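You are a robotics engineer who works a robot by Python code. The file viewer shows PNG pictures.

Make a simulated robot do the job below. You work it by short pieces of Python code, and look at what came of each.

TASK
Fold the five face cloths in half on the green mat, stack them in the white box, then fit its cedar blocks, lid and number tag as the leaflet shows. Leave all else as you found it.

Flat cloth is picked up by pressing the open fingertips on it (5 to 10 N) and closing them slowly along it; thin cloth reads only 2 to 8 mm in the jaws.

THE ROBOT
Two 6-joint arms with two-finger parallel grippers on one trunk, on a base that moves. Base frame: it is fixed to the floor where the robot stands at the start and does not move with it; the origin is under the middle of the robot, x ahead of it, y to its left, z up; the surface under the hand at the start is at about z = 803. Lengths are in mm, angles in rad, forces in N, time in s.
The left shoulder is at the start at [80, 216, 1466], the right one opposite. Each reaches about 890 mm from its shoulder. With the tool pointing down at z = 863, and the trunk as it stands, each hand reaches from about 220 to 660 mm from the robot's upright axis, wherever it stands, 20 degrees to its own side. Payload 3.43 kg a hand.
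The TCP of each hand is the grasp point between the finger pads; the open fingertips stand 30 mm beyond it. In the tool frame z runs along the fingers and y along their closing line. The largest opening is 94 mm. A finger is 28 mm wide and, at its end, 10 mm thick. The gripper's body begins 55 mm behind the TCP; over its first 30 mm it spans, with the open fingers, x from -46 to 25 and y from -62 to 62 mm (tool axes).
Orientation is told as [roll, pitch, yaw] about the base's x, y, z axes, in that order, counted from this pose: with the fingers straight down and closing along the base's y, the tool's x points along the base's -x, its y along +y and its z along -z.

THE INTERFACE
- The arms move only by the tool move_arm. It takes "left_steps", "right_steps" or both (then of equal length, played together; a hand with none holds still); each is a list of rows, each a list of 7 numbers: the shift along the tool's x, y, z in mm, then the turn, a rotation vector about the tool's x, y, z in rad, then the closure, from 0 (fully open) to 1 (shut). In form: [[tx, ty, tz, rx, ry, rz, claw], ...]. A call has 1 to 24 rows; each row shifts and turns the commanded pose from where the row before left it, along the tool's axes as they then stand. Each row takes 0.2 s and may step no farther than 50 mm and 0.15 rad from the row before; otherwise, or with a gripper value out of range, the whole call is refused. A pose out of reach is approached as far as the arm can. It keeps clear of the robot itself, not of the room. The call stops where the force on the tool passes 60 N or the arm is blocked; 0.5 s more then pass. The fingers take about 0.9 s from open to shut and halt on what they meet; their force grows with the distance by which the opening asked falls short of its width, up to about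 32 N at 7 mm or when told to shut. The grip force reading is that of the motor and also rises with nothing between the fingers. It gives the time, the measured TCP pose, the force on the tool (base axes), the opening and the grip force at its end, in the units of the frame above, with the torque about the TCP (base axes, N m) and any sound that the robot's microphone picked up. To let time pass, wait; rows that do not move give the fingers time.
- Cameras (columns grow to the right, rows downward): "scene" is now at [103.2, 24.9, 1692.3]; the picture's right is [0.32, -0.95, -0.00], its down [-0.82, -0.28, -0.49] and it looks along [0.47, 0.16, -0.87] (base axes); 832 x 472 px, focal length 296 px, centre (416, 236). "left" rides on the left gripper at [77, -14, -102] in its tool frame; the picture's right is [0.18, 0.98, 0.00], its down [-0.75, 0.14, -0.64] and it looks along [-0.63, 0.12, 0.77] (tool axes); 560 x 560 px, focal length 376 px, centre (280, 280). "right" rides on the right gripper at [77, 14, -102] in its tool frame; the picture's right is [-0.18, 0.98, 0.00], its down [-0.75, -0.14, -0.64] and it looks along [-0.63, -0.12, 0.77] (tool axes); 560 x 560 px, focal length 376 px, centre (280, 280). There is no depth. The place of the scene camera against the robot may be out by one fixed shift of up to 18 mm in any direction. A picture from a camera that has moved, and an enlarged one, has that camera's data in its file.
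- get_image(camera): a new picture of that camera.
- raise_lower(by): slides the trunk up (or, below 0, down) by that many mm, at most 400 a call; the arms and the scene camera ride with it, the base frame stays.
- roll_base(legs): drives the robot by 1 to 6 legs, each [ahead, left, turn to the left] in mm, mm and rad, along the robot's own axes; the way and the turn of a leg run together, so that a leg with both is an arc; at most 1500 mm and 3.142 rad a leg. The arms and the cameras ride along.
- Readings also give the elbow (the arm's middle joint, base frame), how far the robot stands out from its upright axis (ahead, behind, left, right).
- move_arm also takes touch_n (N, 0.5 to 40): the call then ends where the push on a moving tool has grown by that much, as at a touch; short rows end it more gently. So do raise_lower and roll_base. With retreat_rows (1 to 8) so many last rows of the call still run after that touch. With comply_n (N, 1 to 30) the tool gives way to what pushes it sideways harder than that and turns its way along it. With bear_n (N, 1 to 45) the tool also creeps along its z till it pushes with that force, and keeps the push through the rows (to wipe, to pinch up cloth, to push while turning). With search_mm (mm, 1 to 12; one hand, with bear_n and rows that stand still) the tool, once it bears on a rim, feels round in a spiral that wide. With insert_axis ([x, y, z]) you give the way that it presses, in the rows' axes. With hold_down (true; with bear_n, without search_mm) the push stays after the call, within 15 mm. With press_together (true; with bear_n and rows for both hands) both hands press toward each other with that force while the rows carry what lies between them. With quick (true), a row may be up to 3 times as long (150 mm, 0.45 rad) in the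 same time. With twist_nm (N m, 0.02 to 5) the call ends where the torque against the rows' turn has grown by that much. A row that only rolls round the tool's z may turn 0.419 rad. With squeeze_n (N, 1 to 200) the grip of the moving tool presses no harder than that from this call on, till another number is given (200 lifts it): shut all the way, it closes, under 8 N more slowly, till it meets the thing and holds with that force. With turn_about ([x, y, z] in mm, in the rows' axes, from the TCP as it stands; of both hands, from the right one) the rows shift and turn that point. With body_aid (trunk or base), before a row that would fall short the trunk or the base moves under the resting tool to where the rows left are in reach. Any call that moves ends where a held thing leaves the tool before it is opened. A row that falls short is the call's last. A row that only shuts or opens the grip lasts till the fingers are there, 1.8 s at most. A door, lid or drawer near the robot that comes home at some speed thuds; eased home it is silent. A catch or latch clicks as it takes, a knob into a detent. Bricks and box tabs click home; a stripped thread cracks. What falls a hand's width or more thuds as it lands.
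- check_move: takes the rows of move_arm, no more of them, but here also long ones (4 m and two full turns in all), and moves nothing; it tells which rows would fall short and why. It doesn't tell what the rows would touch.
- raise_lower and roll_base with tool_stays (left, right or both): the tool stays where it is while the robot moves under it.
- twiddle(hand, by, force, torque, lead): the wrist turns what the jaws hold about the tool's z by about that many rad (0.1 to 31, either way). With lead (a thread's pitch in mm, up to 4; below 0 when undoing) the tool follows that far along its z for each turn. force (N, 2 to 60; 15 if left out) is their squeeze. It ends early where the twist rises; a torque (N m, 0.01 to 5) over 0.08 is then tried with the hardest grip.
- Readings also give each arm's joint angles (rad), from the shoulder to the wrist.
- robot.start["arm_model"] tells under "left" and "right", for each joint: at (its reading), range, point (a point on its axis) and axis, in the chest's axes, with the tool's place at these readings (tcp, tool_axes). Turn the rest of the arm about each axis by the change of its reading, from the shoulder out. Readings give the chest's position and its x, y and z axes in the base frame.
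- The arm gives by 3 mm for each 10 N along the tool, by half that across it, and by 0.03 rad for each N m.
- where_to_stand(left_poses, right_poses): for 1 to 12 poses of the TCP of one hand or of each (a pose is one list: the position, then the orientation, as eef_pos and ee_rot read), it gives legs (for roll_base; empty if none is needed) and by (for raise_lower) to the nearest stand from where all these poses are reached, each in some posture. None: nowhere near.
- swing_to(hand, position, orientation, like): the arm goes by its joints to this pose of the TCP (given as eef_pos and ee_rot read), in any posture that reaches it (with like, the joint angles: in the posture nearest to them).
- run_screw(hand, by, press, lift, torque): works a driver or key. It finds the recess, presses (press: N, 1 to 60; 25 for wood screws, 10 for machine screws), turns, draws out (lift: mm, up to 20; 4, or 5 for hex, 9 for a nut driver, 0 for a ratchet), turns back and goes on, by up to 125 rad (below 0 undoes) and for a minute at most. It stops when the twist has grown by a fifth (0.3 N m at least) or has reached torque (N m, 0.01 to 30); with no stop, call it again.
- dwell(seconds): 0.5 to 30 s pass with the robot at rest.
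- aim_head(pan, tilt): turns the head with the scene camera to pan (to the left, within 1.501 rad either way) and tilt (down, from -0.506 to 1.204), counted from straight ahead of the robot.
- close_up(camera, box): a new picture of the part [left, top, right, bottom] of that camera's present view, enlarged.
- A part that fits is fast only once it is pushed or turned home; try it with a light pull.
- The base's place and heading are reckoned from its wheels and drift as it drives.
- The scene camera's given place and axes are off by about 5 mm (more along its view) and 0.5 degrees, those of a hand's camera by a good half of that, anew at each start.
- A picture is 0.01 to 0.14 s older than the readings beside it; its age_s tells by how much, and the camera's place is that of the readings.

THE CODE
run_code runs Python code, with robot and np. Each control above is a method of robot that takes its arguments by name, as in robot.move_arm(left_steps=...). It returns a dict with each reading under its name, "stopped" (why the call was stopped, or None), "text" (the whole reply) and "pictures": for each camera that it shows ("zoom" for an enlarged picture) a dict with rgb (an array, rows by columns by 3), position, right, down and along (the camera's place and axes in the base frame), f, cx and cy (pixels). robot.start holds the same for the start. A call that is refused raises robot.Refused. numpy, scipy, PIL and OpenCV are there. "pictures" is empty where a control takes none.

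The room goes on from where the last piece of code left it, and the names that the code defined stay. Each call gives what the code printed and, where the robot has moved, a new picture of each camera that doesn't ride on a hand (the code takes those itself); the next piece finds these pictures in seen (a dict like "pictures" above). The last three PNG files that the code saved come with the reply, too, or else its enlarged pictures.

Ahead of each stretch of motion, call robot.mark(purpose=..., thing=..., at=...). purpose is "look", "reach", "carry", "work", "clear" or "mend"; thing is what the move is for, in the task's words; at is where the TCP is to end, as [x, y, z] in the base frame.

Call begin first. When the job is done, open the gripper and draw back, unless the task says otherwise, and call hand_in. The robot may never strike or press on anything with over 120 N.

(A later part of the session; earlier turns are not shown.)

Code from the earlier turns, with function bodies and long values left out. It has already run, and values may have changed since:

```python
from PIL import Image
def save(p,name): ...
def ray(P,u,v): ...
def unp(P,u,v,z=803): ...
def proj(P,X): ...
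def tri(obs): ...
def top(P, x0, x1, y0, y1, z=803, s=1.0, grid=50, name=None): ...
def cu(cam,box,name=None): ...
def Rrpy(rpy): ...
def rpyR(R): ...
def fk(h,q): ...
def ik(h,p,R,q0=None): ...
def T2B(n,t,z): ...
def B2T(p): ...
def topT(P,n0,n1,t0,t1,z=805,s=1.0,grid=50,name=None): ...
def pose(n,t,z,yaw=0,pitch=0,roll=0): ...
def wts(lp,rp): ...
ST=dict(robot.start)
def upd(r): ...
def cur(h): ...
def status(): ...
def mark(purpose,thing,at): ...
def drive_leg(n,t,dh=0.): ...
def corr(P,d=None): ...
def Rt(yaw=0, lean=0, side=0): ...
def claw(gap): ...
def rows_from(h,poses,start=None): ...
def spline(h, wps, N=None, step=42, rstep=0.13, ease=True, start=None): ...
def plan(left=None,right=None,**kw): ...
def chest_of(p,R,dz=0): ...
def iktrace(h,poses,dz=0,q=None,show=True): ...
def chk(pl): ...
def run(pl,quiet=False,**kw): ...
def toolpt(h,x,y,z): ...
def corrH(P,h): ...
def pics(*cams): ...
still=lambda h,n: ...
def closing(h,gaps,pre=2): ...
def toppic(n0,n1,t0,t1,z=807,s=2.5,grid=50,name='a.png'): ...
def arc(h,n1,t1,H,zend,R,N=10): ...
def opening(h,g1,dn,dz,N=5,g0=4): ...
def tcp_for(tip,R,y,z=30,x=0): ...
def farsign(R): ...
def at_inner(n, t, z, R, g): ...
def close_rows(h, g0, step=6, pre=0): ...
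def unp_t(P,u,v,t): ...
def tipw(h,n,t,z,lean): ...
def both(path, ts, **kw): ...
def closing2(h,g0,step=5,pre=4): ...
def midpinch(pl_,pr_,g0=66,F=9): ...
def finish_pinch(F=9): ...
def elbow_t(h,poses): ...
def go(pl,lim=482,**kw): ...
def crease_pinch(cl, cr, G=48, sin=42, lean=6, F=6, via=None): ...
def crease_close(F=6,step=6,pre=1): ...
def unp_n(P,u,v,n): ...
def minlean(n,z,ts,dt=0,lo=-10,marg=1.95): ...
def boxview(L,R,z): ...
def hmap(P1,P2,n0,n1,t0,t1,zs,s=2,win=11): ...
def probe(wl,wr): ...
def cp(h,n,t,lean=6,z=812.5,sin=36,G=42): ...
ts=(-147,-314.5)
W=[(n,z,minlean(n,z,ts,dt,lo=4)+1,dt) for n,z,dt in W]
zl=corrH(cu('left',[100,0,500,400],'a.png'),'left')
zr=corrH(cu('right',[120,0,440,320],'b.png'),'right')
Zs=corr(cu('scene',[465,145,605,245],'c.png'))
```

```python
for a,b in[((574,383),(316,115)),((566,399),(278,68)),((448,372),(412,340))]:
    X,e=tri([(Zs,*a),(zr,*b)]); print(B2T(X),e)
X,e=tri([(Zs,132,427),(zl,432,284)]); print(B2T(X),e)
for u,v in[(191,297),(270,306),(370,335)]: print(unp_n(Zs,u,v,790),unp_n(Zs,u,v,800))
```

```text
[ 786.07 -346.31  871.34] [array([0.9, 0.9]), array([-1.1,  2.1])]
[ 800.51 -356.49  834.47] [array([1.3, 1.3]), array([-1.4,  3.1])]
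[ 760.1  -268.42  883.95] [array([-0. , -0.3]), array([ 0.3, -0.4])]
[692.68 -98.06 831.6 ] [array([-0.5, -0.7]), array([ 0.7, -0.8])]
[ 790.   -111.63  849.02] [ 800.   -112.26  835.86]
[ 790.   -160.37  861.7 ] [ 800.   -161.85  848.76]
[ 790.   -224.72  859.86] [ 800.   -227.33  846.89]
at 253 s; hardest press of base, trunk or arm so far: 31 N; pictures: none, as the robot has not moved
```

```python
go(both([(787,959,5),(764,938,4),(764,921,4),(728,885,3),(698,860,2)],ts,step=14)); status()
L,R=pics('left','right'); boxview(L,R,844)
```

```text
left [ 696.6 -146.3  890.5] [-2.   0.  90.2] F [-1.1  0.3  1.2] gap 5.1 gf 31.3 q [-0.49  0.58  0.    1.1  -0.02 -1.65  2.06]
right [ 695.9 -314.5  890.9] [-2.1  0.1 90. ] F [2.  2.4 0.5] gap 7.3 gf 18.5 q [-0.01  0.37  0.    1.44 -0.   -1.78 -1.56]
t 256.0 base [ 129.3 -106.4] 0.004 chest z 1380.7 stopped None
at 256 s; hardest press of base, trunk or arm so far: 31 N; pictures: scene, left.png, right.png, a.png
```

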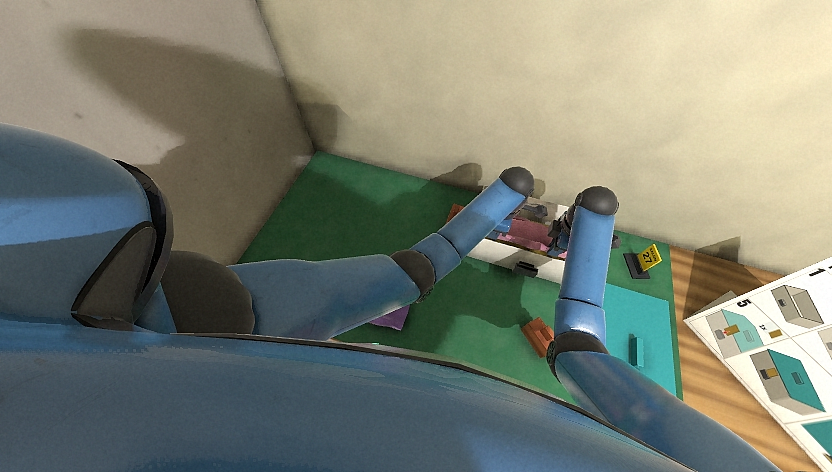

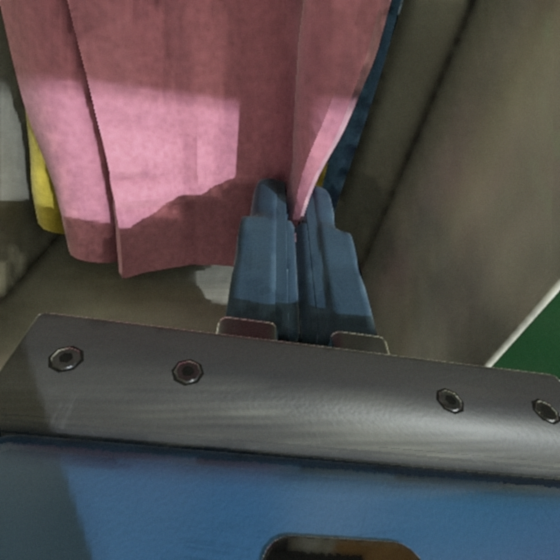

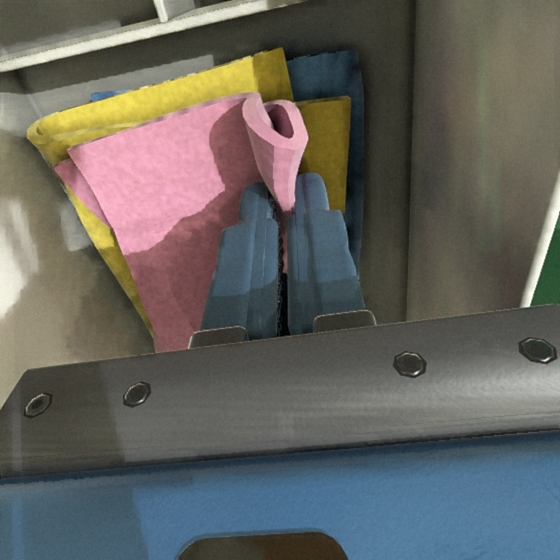

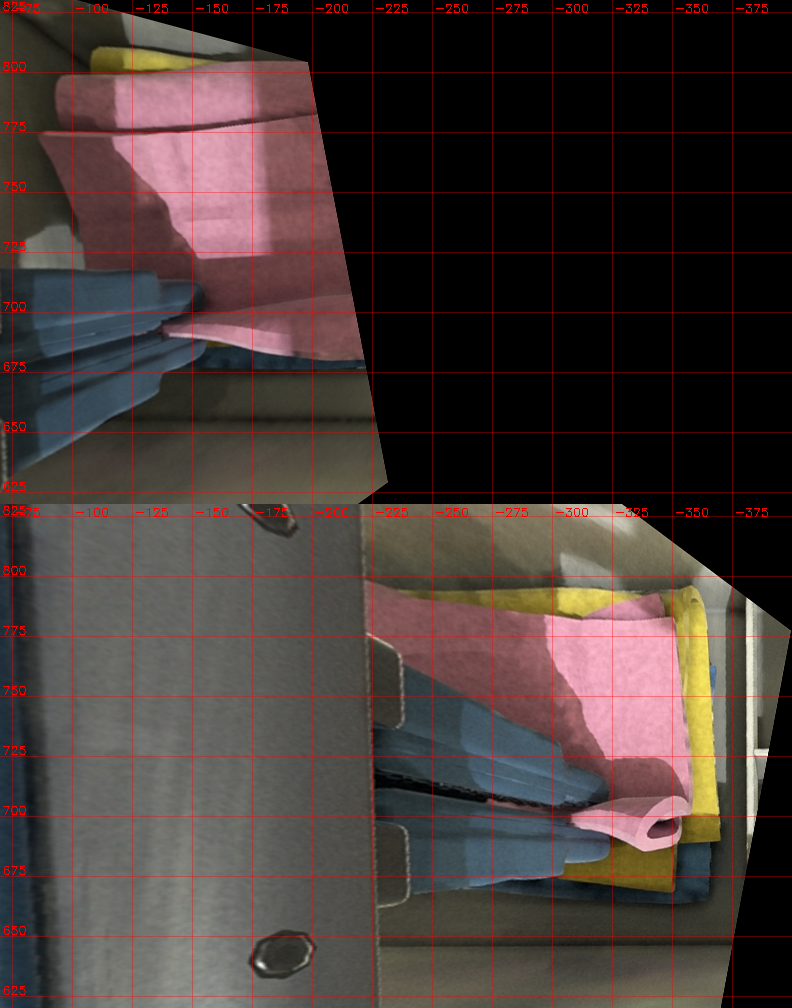

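```python
go(plan(left=[tipw('left',719,-147,858,2)],right=[tipw('right',701,-314.5,856,2)],N=4)); status()
L,R=pics('left','right'); boxview(L,R,848)
```

```text
left [ 717.9 -147.2  887.8] [-1.8  0.  90.2] F [-2.6 -1.6  1.1] gap 5.1 gf 30.5 q [-0.48  0.65  0.    0.96 -0.01 -1.59  2.05]
right [ 700.2 -314.4  886. ] [-1.7 -0.2 90. ] F [1.6 2.3 0.9] gap 7.3 gf 19.8 q [-0.01  0.38  0.    1.4   0.   -1.76 -1.56]
t 257.3 base [ 129.2 -106.4] 0.004 chest z 1380.7 stopped None
at 257 s; hardest press of base, trunk or arm so far: 31 N; pictures: scene, left.png, right.png, a.png
```

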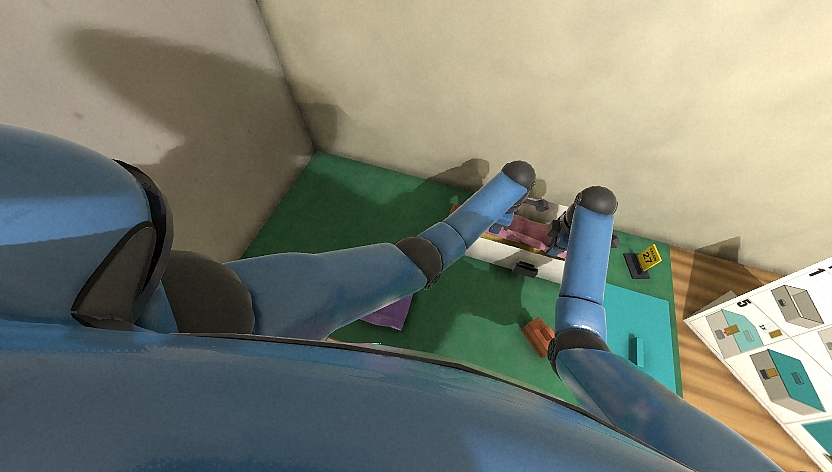

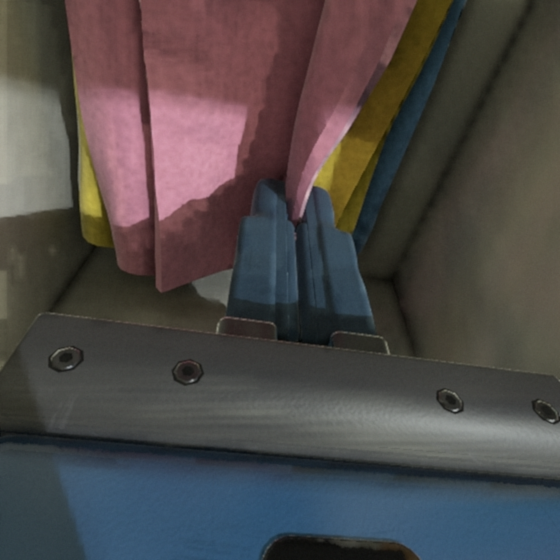

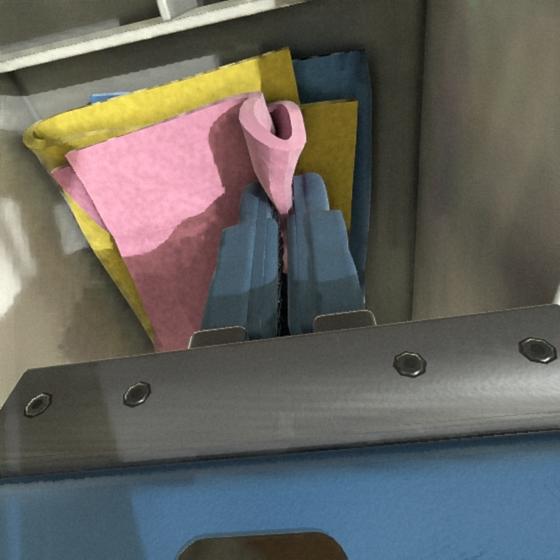

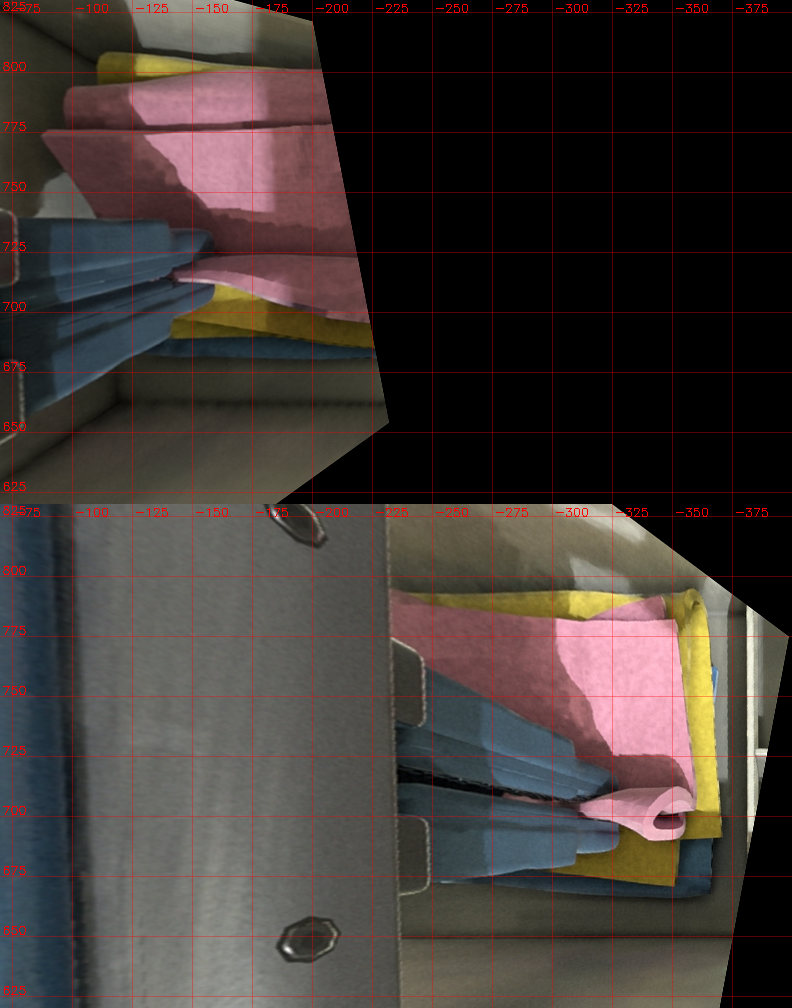

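```python
mark('mend','pink face cloth',(705,-147,890))
print(minlean(790,1008,ts))
go(plan(left=[tipw('left',745,-147,925,5),tipw('left',788,-147,1010,11)],right=[tipw('right',738,-314,905,5),tipw('right',788,-313,975,11)],step=22,rstep=.06)); status()
zl=corrH(cu('left',[100,0,500,400],'a.png'),'left'); zr=corrH(cu('right',[120,0,440,320],'b.png'),'right'); Zs=corr(cu('scene',[465,145,605,245],'c.png'))
```

```text
6
left [ 782.8 -148.7 1040.1] [-10.9  -0.3  89.7] F [-1.3 -1.5 -1.7] gap 5.1 gf 31.1 q [-0.45  0.82  0.    1.13 -0.09 -1.78  1.99]
right [ 783.  -313.  1004.8] [-10.8  -0.1  89.8] F [0.7 4.7 0. ] gap 7.5 gf 19.7 q [-0.01  0.6   0.    1.41 -0.   -1.83 -1.55]
t 259.5 base [ 129.3 -106.4] 0.004 chest z 1380.7 stopped None
at 261 s; hardest press of base, trunk or arm so far: 31 N; pictures: scene, a.png, b.png, c.png
```

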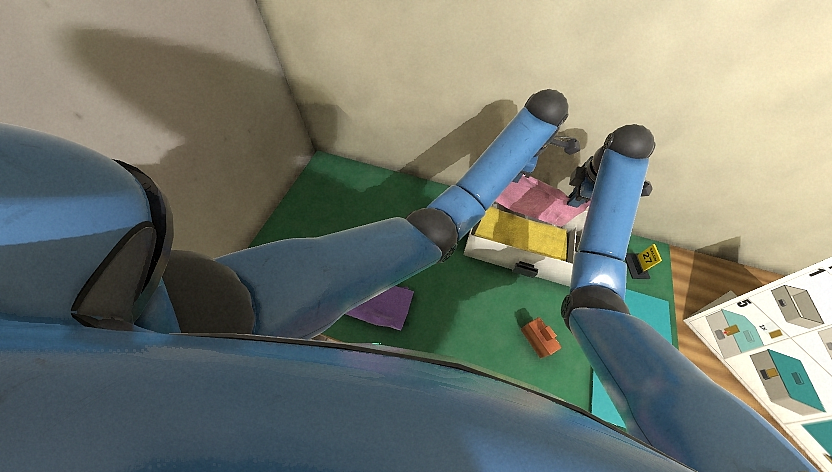

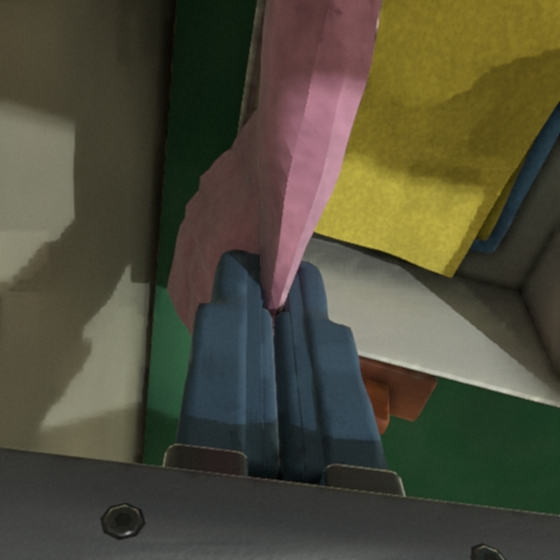

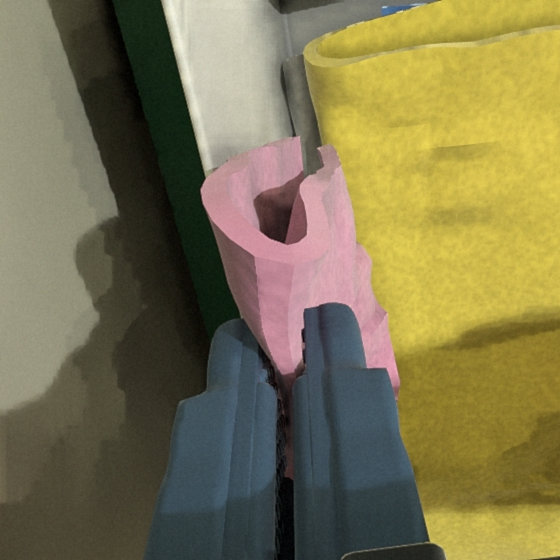

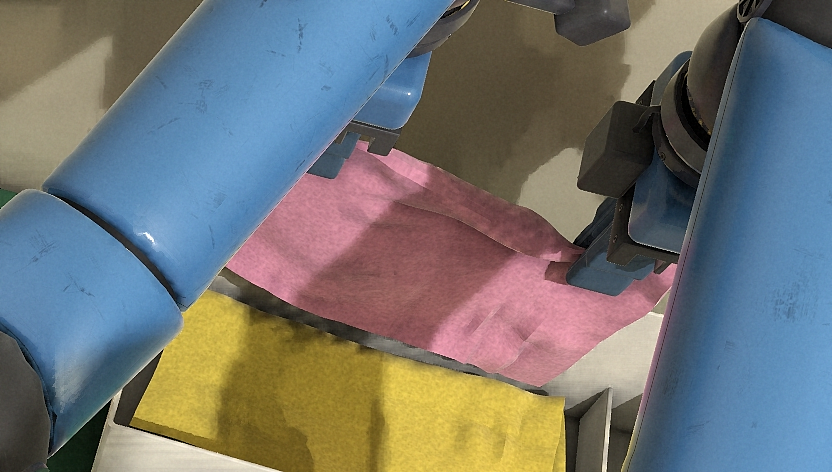

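```python
X,e=tri([(Zs,541,387),(zr,332,147)]); print(B2T(X),e)
for u,v in[(230,268),(290,302),(360,330),(430,350),(490,373)]: print(unp_n(Zs,u,v,785),unp_n(Zs,u,v,795),unp_n(Zs,u,v,805))
for u,v in[(208,289),(290,321),(380,349),(470,372),(565,398)]: print('yellow',unp_n(Zs,u,v,803))
for z in(930,950): print(B2T(unp(zl,168,285,z)),B2T(unp(zl,200,180,z)))
```

```text
[ 791.68 -332.36  853.53] [array([-1. , -1.6]), array([ 2. , -3.1])]
[ 785.   -127.62  894.47] [ 795.   -128.54  881.99] [ 805.   -129.46  869.52]
[ 785.   -169.78  877.38] [ 795.   -171.45  864.6 ] [ 805.   -173.11  851.82]
[ 785.   -216.35  868.57] [ 795.   -218.84  855.63] [ 805.   -221.33  842.7 ]
[ 785.   -260.15  867.59] [ 795.   -263.42  854.64] [ 805.   -266.68  841.69]
[ 785.   -299.42  861.07] [ 795.   -303.38  848.  ] [ 805.   -307.34  834.94]
yellow [ 803.   -120.97  845.04]
yellow [ 803.   -178.05  835.02]
yellow [ 803.   -238.22  831.45]
yellow [ 803.   -295.59  833.04]
yellow [ 803.   -355.47  832.95]
[ 839.79 -100.93  930.  ] [ 830.32 -151.9   930.  ]
[ 834.27 -112.73  950.  ] [ 825.69 -158.92  950.  ]
at 261 s; hardest press of base, trunk or arm so far: 31 N; pictures: none, as the robot has not moved
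```

```python
pl=plan(left=[tipw('left',788,-150,984,9),tipw('left',760,-150,958,7),tipw('left',770,-149,930,5),tipw('left',735,-148,892,3),tipw('left',704,-147,866,2)],
        right=[tipw('right',788,-316,957,9),tipw('right',763,-317,937,7),tipw('right',767,-317,920,5),tipw('right',732,-316,886,3),tipw('right',699,-315,859,2)],step=13)
print(len(pl['left'])); go(pl); status()
L,R=pics('left','right'); boxview(L,R,846)
```

```text
16
left [ 702.5 -146.6  894.8] [-2.6  0.1 90. ] F [ 0.4 -1.6  0.6] gap 5.1 gf 30.9 q [-0.49  0.59  0.    1.1  -0.02 -1.65  2.05]
right [ 697.3 -315.6  888.3] [-2.1  0.  90.1] F [1.4 3.  0.4] gap 7.3 gf 19.1 q [-0.01  0.37  0.    1.43  0.   -1.76 -1.56]
t 265.0 base [ 129.3 -106.4] 0.004 chest z 1380.7 stopped None
at 265 s; hardest press of base, trunk or arm so far: 31 N; pictures: scene, left.png, right.png, a.png
```

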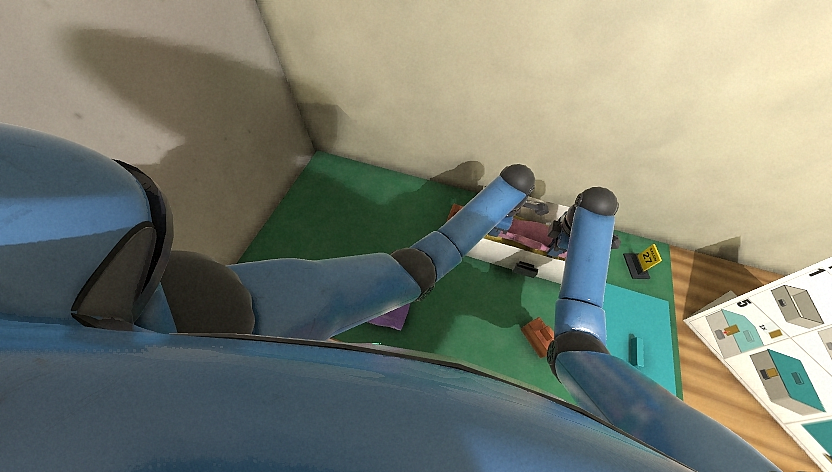

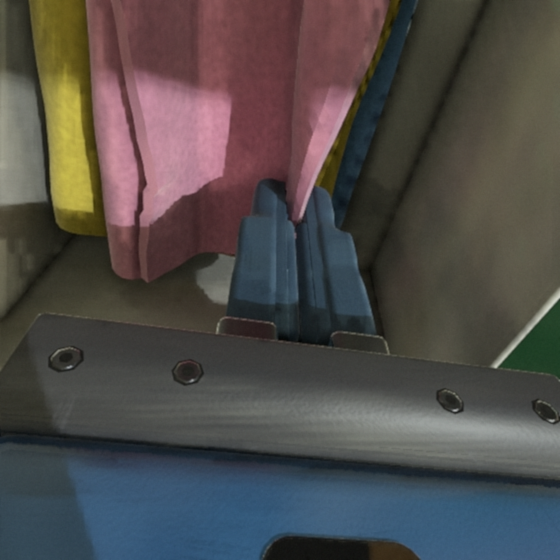

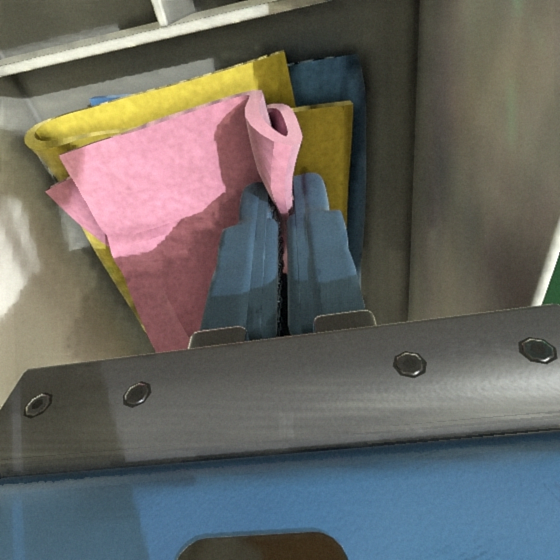

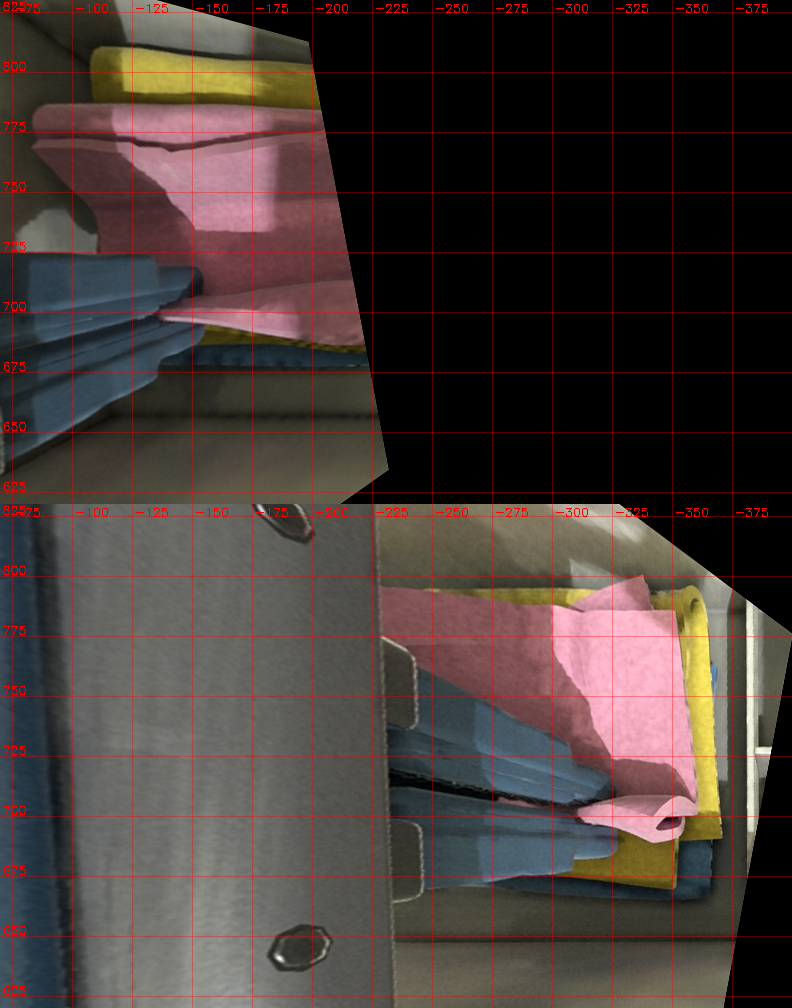

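```python
status()
PP=pics('left','right','scene')
```

```text
left [ 702.5 -146.6  894.8] [-2.6  0.1 90. ] F [ 0.4 -1.6  0.6] gap 5.1 gf 30.9 q [-0.49  0.59  0.    1.1  -0.02 -1.65  2.05]
right [ 697.3 -315.6  888.3] [-2.1  0.  90.1] F [1.4 3.  0.4] gap 7.3 gf 19.1 q [-0.01  0.37  0.    1.43  0.   -1.76 -1.56]
t 265.0 base [ 129.3 -106.4] 0.004 chest z 1380.7 stopped None
at 265 s; hardest press of base, trunk or arm so far: 31 N; pictures: left.png, right.png, scene.png
```

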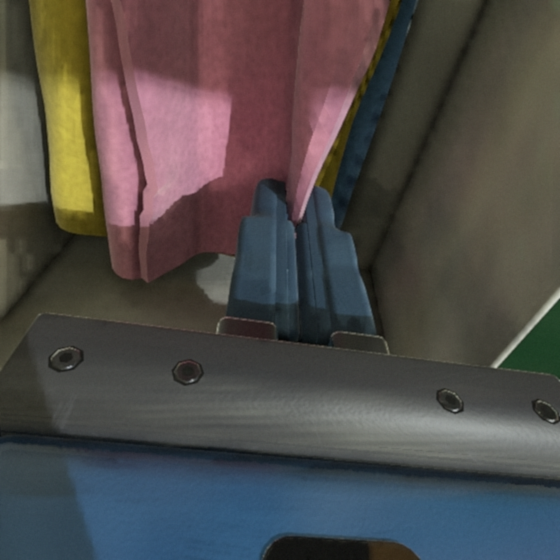

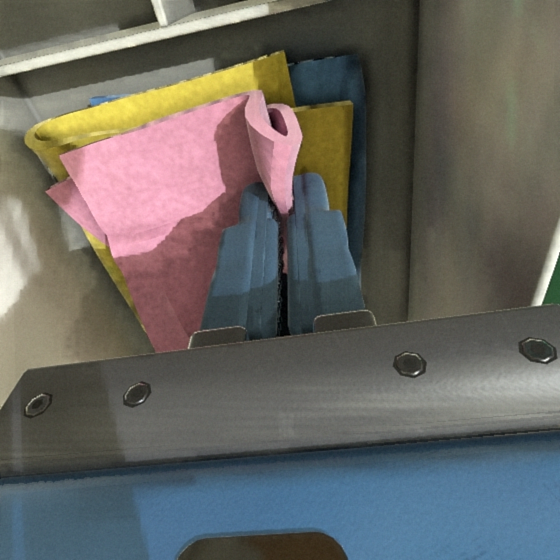

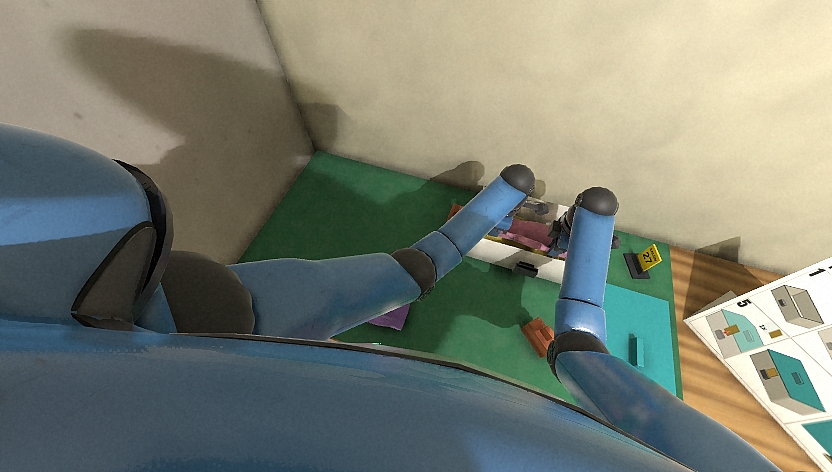

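```python
def relseq(n,z):
    return [(n+4,z+5,0,None),(n,z,0,None),(n,z,0,16),(n-2,z+1,0,30),(n-4,z+4,0,40),(n-5,z+14,1,40),(n-4,z+36,3,40),(697,905,8,44),(700,935,13,48),(700,960,17,48)]
TS={'left':-146.6,'right':-315.6}
N0={'left':(690,852),'right':(689,846)}
pl={h:[(*tipw(h,n,TS[h],z,l),1. if g is None else claw(g)) for n,z,l,g in relseq(*N0[h])] for h in TS}
mark('clear','pink face cloth',(700,-146,990))
go(pl)
L,R,S=pics('left','right','scene')
```

```text
at 273 s; hardest press of base, trunk or arm so far: 31 N; pictures: scene, left.png, right.png, scene.png
```

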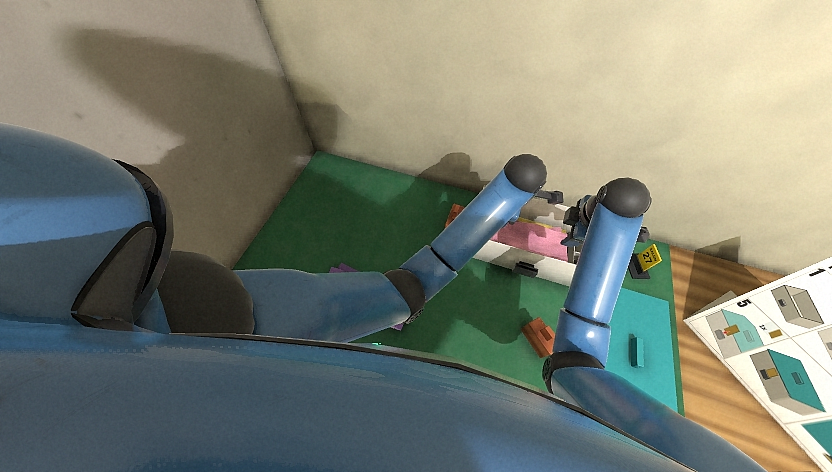

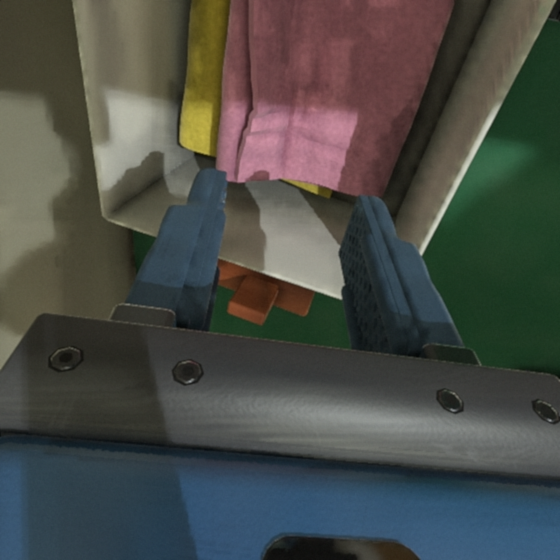

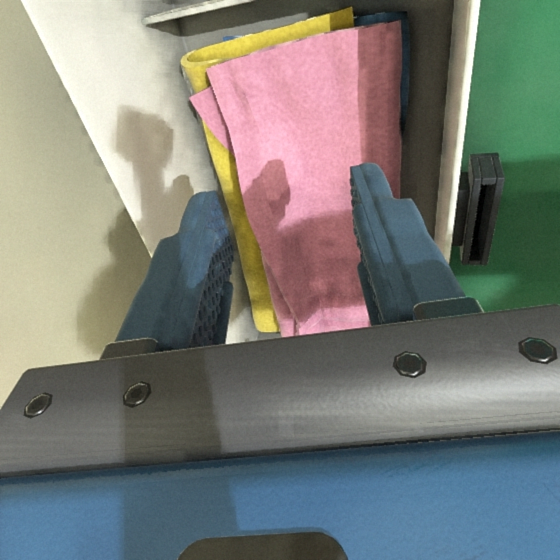

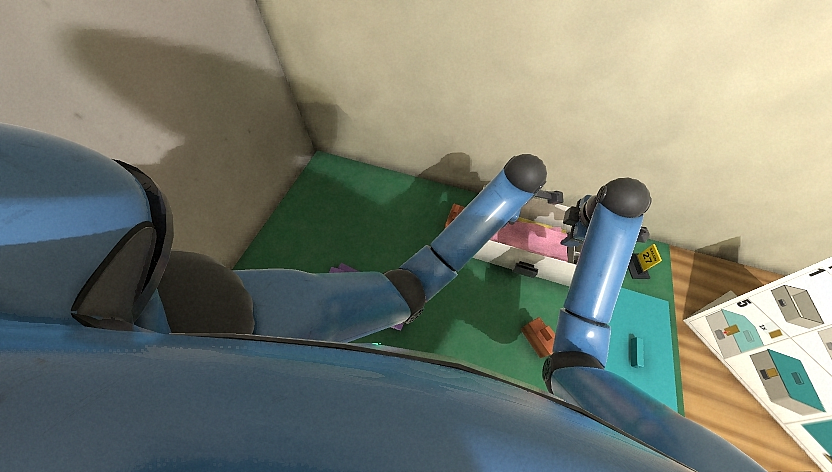

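```python
status()
Lp,Rp,Sp=L,R,S
boxview(L,R,850)
Zh=corrH(cu('right',[420,130,560,290],'zh.png'),'right')
Zs=corr(cu('scene',[490,240,570,300],'zs.png'))
```

```text
left [ 691.7 -145.7  989.1] [-16.8   0.   89.9] F [1.3 0.3 1. ] gap 48.0 gf 0.1 q [-0.54  0.47  0.    1.57 -0.15 -1.78  2.06]
right [ 691.1 -316.1  988.9] [-16.9   0.1  90.1] F [ 1.7  1.9 -1.5] gap 48.2 gf 0.1 q [-0.01  0.29  0.    1.86 -0.   -1.85 -1.56]
t 273.0 base [ 129.2 -106.4] 0.004 chest z 1380.7 stopped None
at 273 s; hardest press of base, trunk or arm so far: 31 N; pictures: a.png, zh.png, zs.png
```

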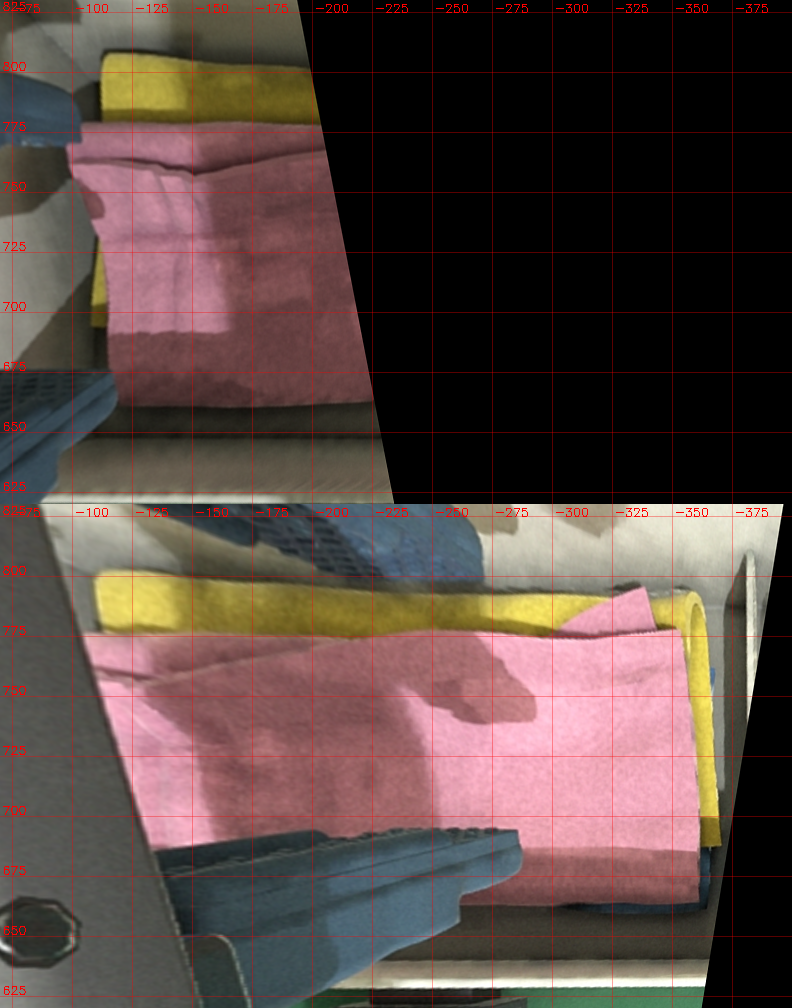

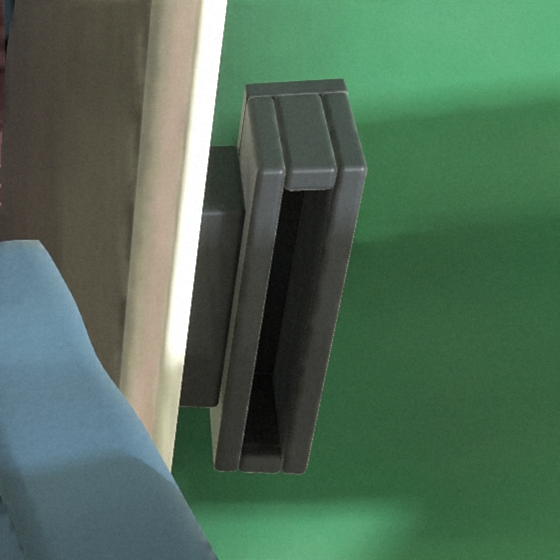

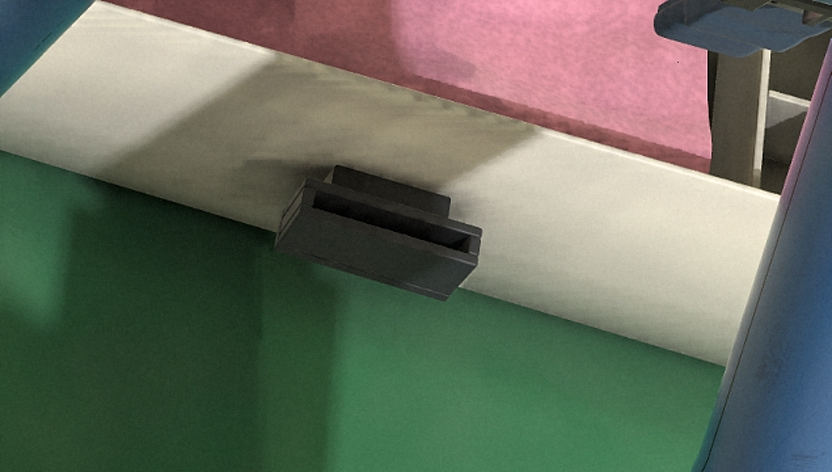

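```python
def T3(*a):
    r=tri(list(a)); 
    return r
for name,a,b in [('R far',(259,172),(481,229)),('R near',(365,176),(478,259)),('L far',(215,471),(306,179)),('L near',(305,473),(299,207)),
                 ('slot R far',(284,190),(469,234)),('slot R near',(331,190),(466,252)),('slot L far',(246,452),(318,191)),('slot L near',(283,452),(313,207))]:
    r=tri([(Zh,*a),(Zs,*b)]); print(name, r, B2T(r[0] if isinstance(r,tuple) else r).round(1))
```

```text
R far (array([684.32,  -0.96, 868.07]), [array([-4.5,  3.5]), array([1.1, 2.1])]) [ 623.3 -282.5  868.1]
R near (array([671.67,  -6.63, 871.59]), [array([-9.,  7.]), array([2.2, 4. ])]) [ 609.4 -282.4  871.6]
L far (array([659.04,  53.42, 868.82]), [array([-0.5,  0.3]), array([0. , 0.2])]) [ 622.6 -222.5  868.8]
L near (array([646.73,  47.79, 870.25]), [array([-8.9,  5.7]), array([1.7, 4.8])]) [ 609.1 -222.6  870.3]
slot R far (array([679.54,   0.67, 868.35]), [array([-6.8,  5.3]), array([1.6, 3.2])]) [ 619.6 -279.   868.4]
slot R near (array([673.28,  -2.01, 868.32]), [array([-6. ,  4.6]), array([1.4, 2.7])]) [ 612.8 -278.9  868.3]
slot L far (array([657.26,  47.35, 869.54]), [array([-3.6,  2.3]), array([0.6, 1.9])]) [ 618.5 -227.3  869.5]
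slot L near (array([651.49,  45.2 , 868.75]), [array([-3.9,  2.5]), array([0.7, 2.1])]) [ 612.4 -226.9  868.8]
at 273 s; hardest press of base, trunk or arm so far: 31 N; pictures: none, as the robot has not moved
```

```python
bn,bt,bz=129.2,-106.4,1380.7
def virt(stand,wl,wr):
    d=np.array(stand,float)-[bn,bt,bz]
    rows={}
    for h,w in(('left',wl),('right',wr)):
        rows[h+'_steps']=rows_from(h,[(np.array(p)-d,R,.5) for p,R in w])
    return robot.check_move(**rows)['text']
for stand in [(129,100,1381),(129,100,1430),(100,100,1381),(100,100,1430),(100,60,1400),(70,60,1381),(70,100,1381),(70,20,1381),(40,0,1381),(40,60,1381)]:
    d=np.array(stand,float)-[bn,bt,bz]
    W={}
    for h,t in(('left',224),('right',56)):
        W[h]=[tipw(h,480,t,930,14),cp(h,361,t)]
    txt=virt(stand,W['left'],W['right'])
    q,e=ik('left',*chest_of(W['left'][-1][0]-d,W['left'][-1][1]),np.array(ST['left_joint angles']))
    pts=fk('left',q)[2]; A=np.array(ST['chest axes']); el=B2T(A.T@pts[3]+np.array(ST['chest position']))+d
    q2,e2=ik('right',*chest_of(W['right'][-1][0]-d,W['right'][-1][1]),np.array(ST['right_joint angles']))
    print(stand,txt[:230],'| elbow',el.round(),q.round(2),q2.round(2))
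```

```text
(129, 100, 1381) every row is in reach | elbow [  82.  396. 1047.] [-0.57 -0.51  0.    2.19 -0.06 -1.59  2.13] [-0.86 -0.37  0.    2.1  -0.08 -1.66 -0.72]
(129, 100, 1430) every row is in reach | elbow [  85.  394. 1095.] [-0.57 -0.5   0.    2.03 -0.06 -1.44  2.14] [-0.86 -0.36  0.    1.94 -0.08 -1.51 -0.71]
(100, 100, 1381) every row is in reach | elbow [  69.  374. 1037.] [-0.49 -0.44  0.    2.15 -0.05 -1.61  2.06] [-0.77 -0.31  0.    2.06 -0.07 -1.67 -0.81]
(100, 100, 1430) every row is in reach | elbow [  72.  373. 1086.] [-0.49 -0.43  0.    1.99 -0.05 -1.46  2.06] [-0.77 -0.31  0.    1.9  -0.07 -1.52 -0.8 ]
(100, 60, 1400) every row is in reach | elbow [  46.  317. 1062.] [-0.3  -0.48  0.    2.11 -0.03 -1.53  1.87] [-0.87 -0.23  0.    1.93 -0.08 -1.64 -0.7 ]
(70, 60, 1381) every row is in reach | elbow [  42.  304. 1033.] [-0.26 -0.4   0.    2.12 -0.03 -1.62  1.82] [-0.8  -0.17  0.    1.94 -0.08 -1.7  -0.78]
(70, 100, 1381) every row is in reach | elbow [  61.  356. 1029.] [-0.43 -0.36  0.    2.1  -0.04 -1.64  1.99] [-0.69 -0.25  0.    2.01 -0.07 -1.68 -0.89]
(70, 20, 1381) every row is in reach | elbow [  33.  245. 1035.] [-0.07 -0.42  0.    2.13 -0.01 -1.61  1.64] [-0.88 -0.09  0.    1.86 -0.08 -1.7  -0.7 ]
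(40, 0, 1381) every row is in reach | elbow [  32.  215. 1027.] [ 0.03 -0.33  0.    2.07  0.   -1.64  1.54] [-0.85  0.01  0.    1.76 -0.08 -1.7  -0.73]
(40, 60, 1381) every row is in reach | elbow [  40.  295. 1025.] [-0.23 -0.32  0.    2.06 -0.02 -1.64  1.79] [-0.73 -0.11  0.    1.88 -0.07 -1.69 -0.85]
at 273 s; hardest press of base, trunk or arm so far: 31 N; pictures: scene
```

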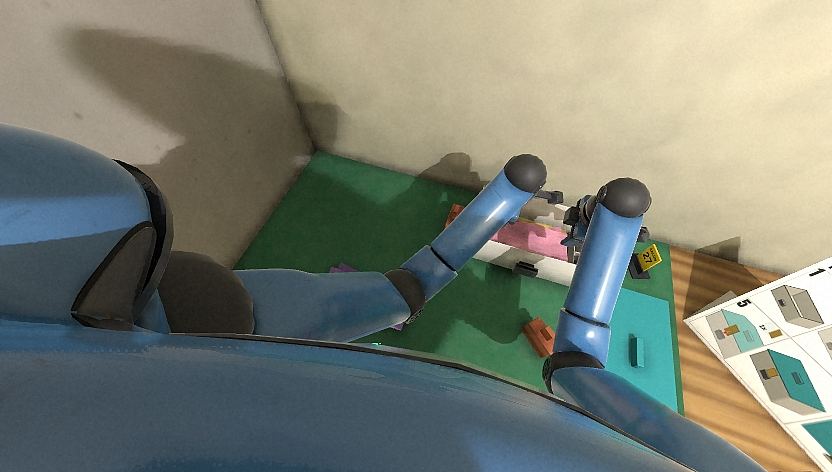

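```python
mark('reach','purple face cloth',(380,224,842))
upd(robot.roll_base(legs=[drive_leg(105,100)])); status()
Z=toppic(290,600,-40,330,z=808,s=2.6,grid=25)
```

```text
left [668.5  55.6 989.1] [-16.8   0.1  89.8] F [ 0.  -0.1  0.4] gap 48.0 gf 0.0 q [-0.54  0.48  0.    1.56 -0.15 -1.78  2.06]
right [ 666.6 -114.6  989. ] [-16.9   0.1  89.9] F [ 2.9  0.4 -0.6] gap 48.2 gf 0.0 q [-0.01  0.29  0.    1.86 -0.   -1.85 -1.56]
t 275.3 base [101.1  98.6] -0.0 chest z 1380.7 stopped None
at 275 s; hardest press of base, trunk or arm so far: 31 N; pictures: scene, a.png
```

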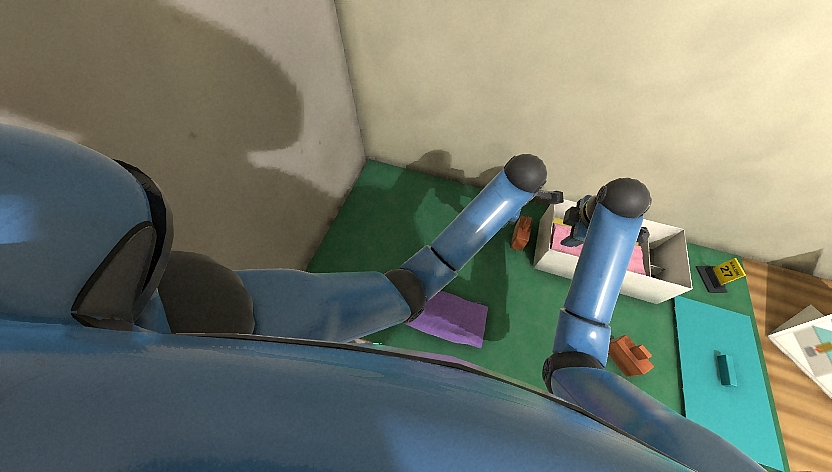

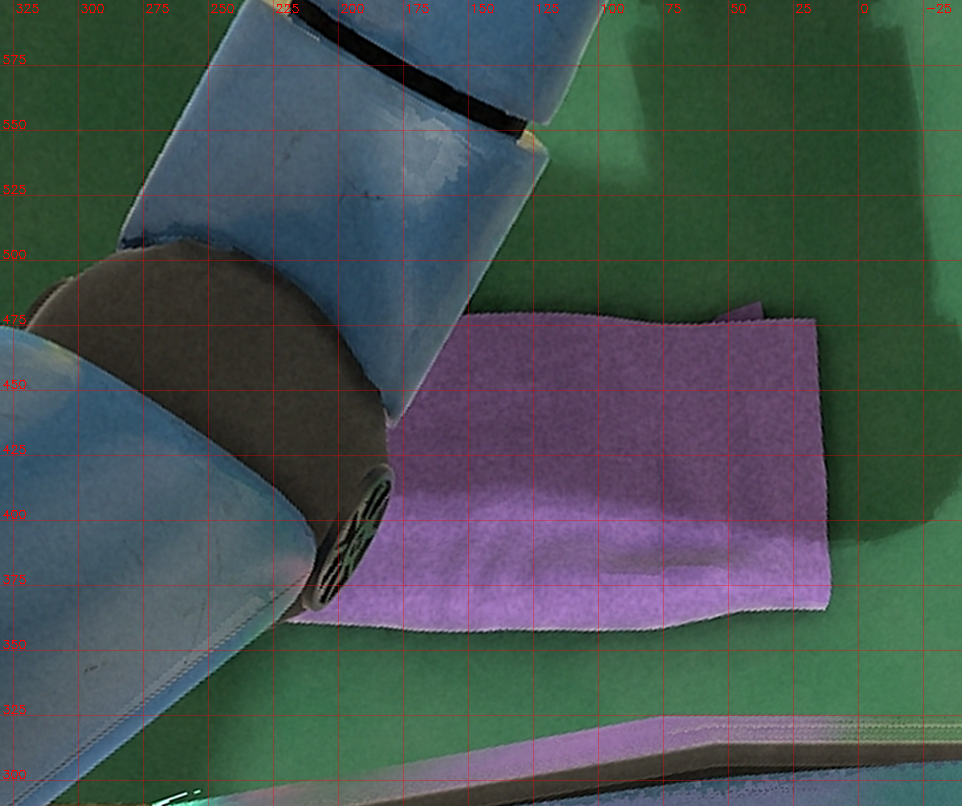

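```python
mark('reach','purple face cloth',(368,224,842))
pl=plan(left=[(*tipw('left',530,160,945,16),claw(38)),(*tipw('left',368,224,845,7),claw(36))],right=[(*tipw('right',530,-10,945,16),claw(38)),(*tipw('right',368,56,845,7),claw(36))],step=40)
go(pl); status(); L,R=pics('left','right')
a=topT(L,320,540,-20,300,z=810,s=2.2,grid=25); b=topT(R,320,540,-20,300,z=810,s=2.2,grid=25)
Image.fromarray(np.vstack([a,b])).save('a.png')
```

```text
left [364.3 223.4 875. ] [-7.1 -0.1 89.9] F [-0.4  1.1  2.1] gap 38.1 gf 0.1 q [-0.52 -0.49  0.    2.29 -0.06 -1.69  2.08]
right [364.4  55.5 875.1] [-6.9  0.  89.8] F [ 0.2  0.7 -0.4] gap 37.8 gf 0.2 q [-0.84 -0.32  0.    2.18 -0.09 -1.77 -0.75]
t 278.7 base [101.1  98.3] -0.0 chest z 1380.7 stopped None
at 279 s; hardest press of base, trunk or arm so far: 31 N; pictures: scene, left.png, right.png, a.png
```

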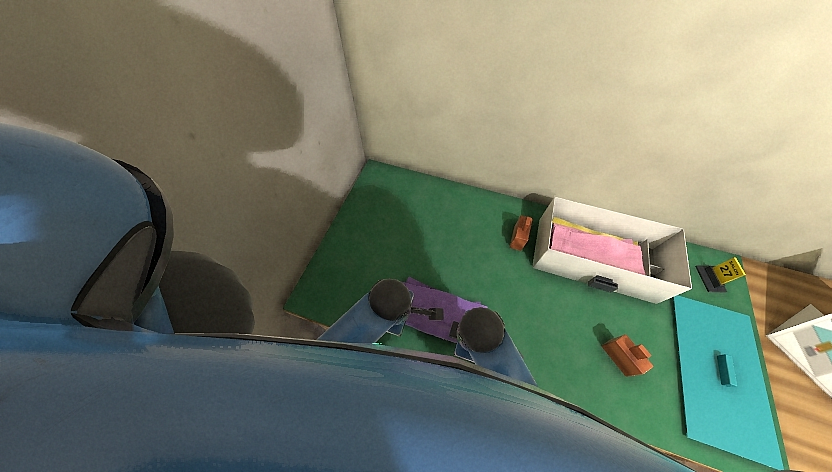

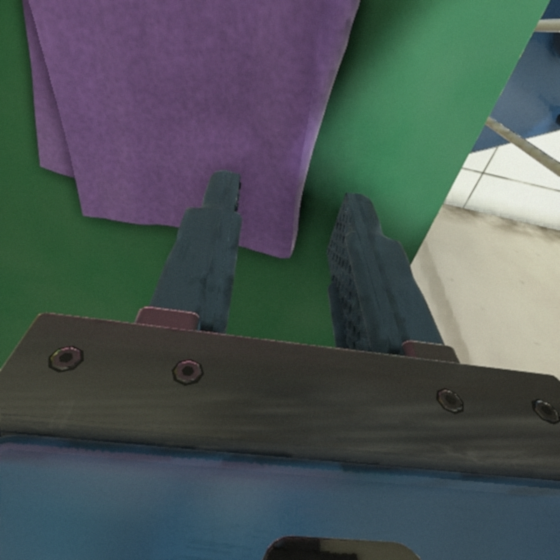

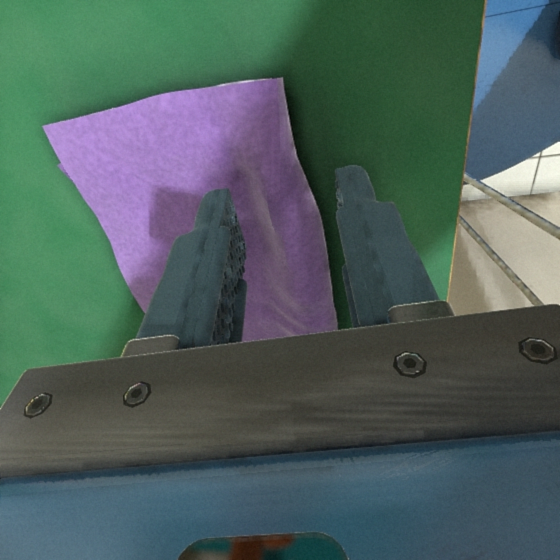

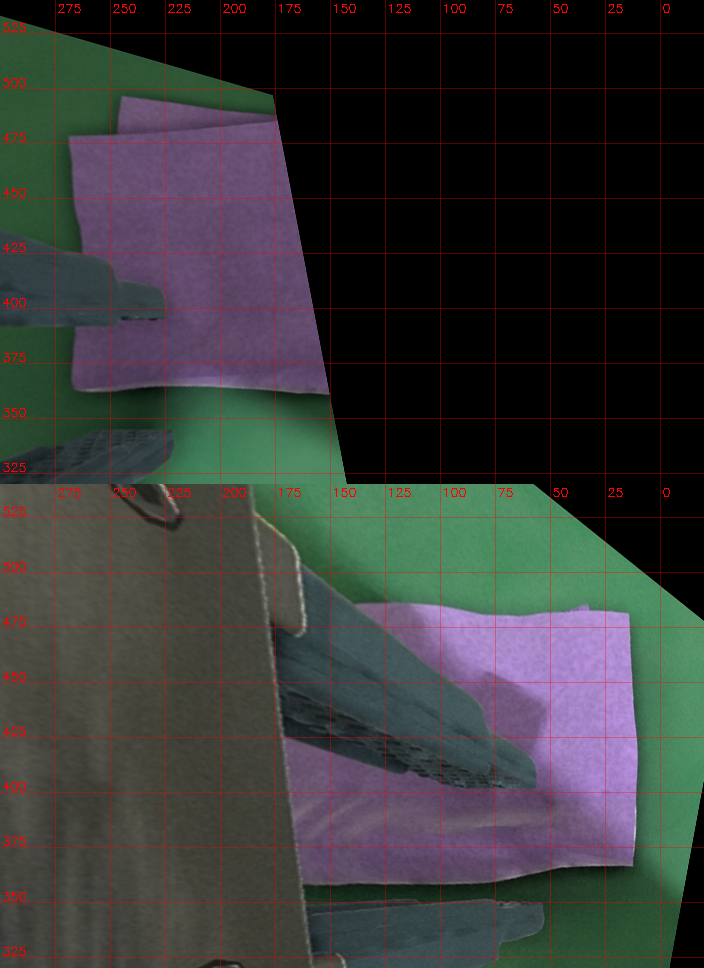

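```python
Z1tag=corr(cu('scene',[680,245,770,305],'a.png'))
Z1box=corr(cu('scene',[500,185,710,315],'b.png'))
Z1A=corr(cu('scene',[585,325,675,385],'c.png'))
Z1B=corr(cu('scene',[480,205,570,260]))
Z1lid=corr(cu('scene',[640,285,832,472]))
```

```text
at 279 s; hardest press of base, trunk or arm so far: 31 N; pictures: a.png, b.png, c.png
```

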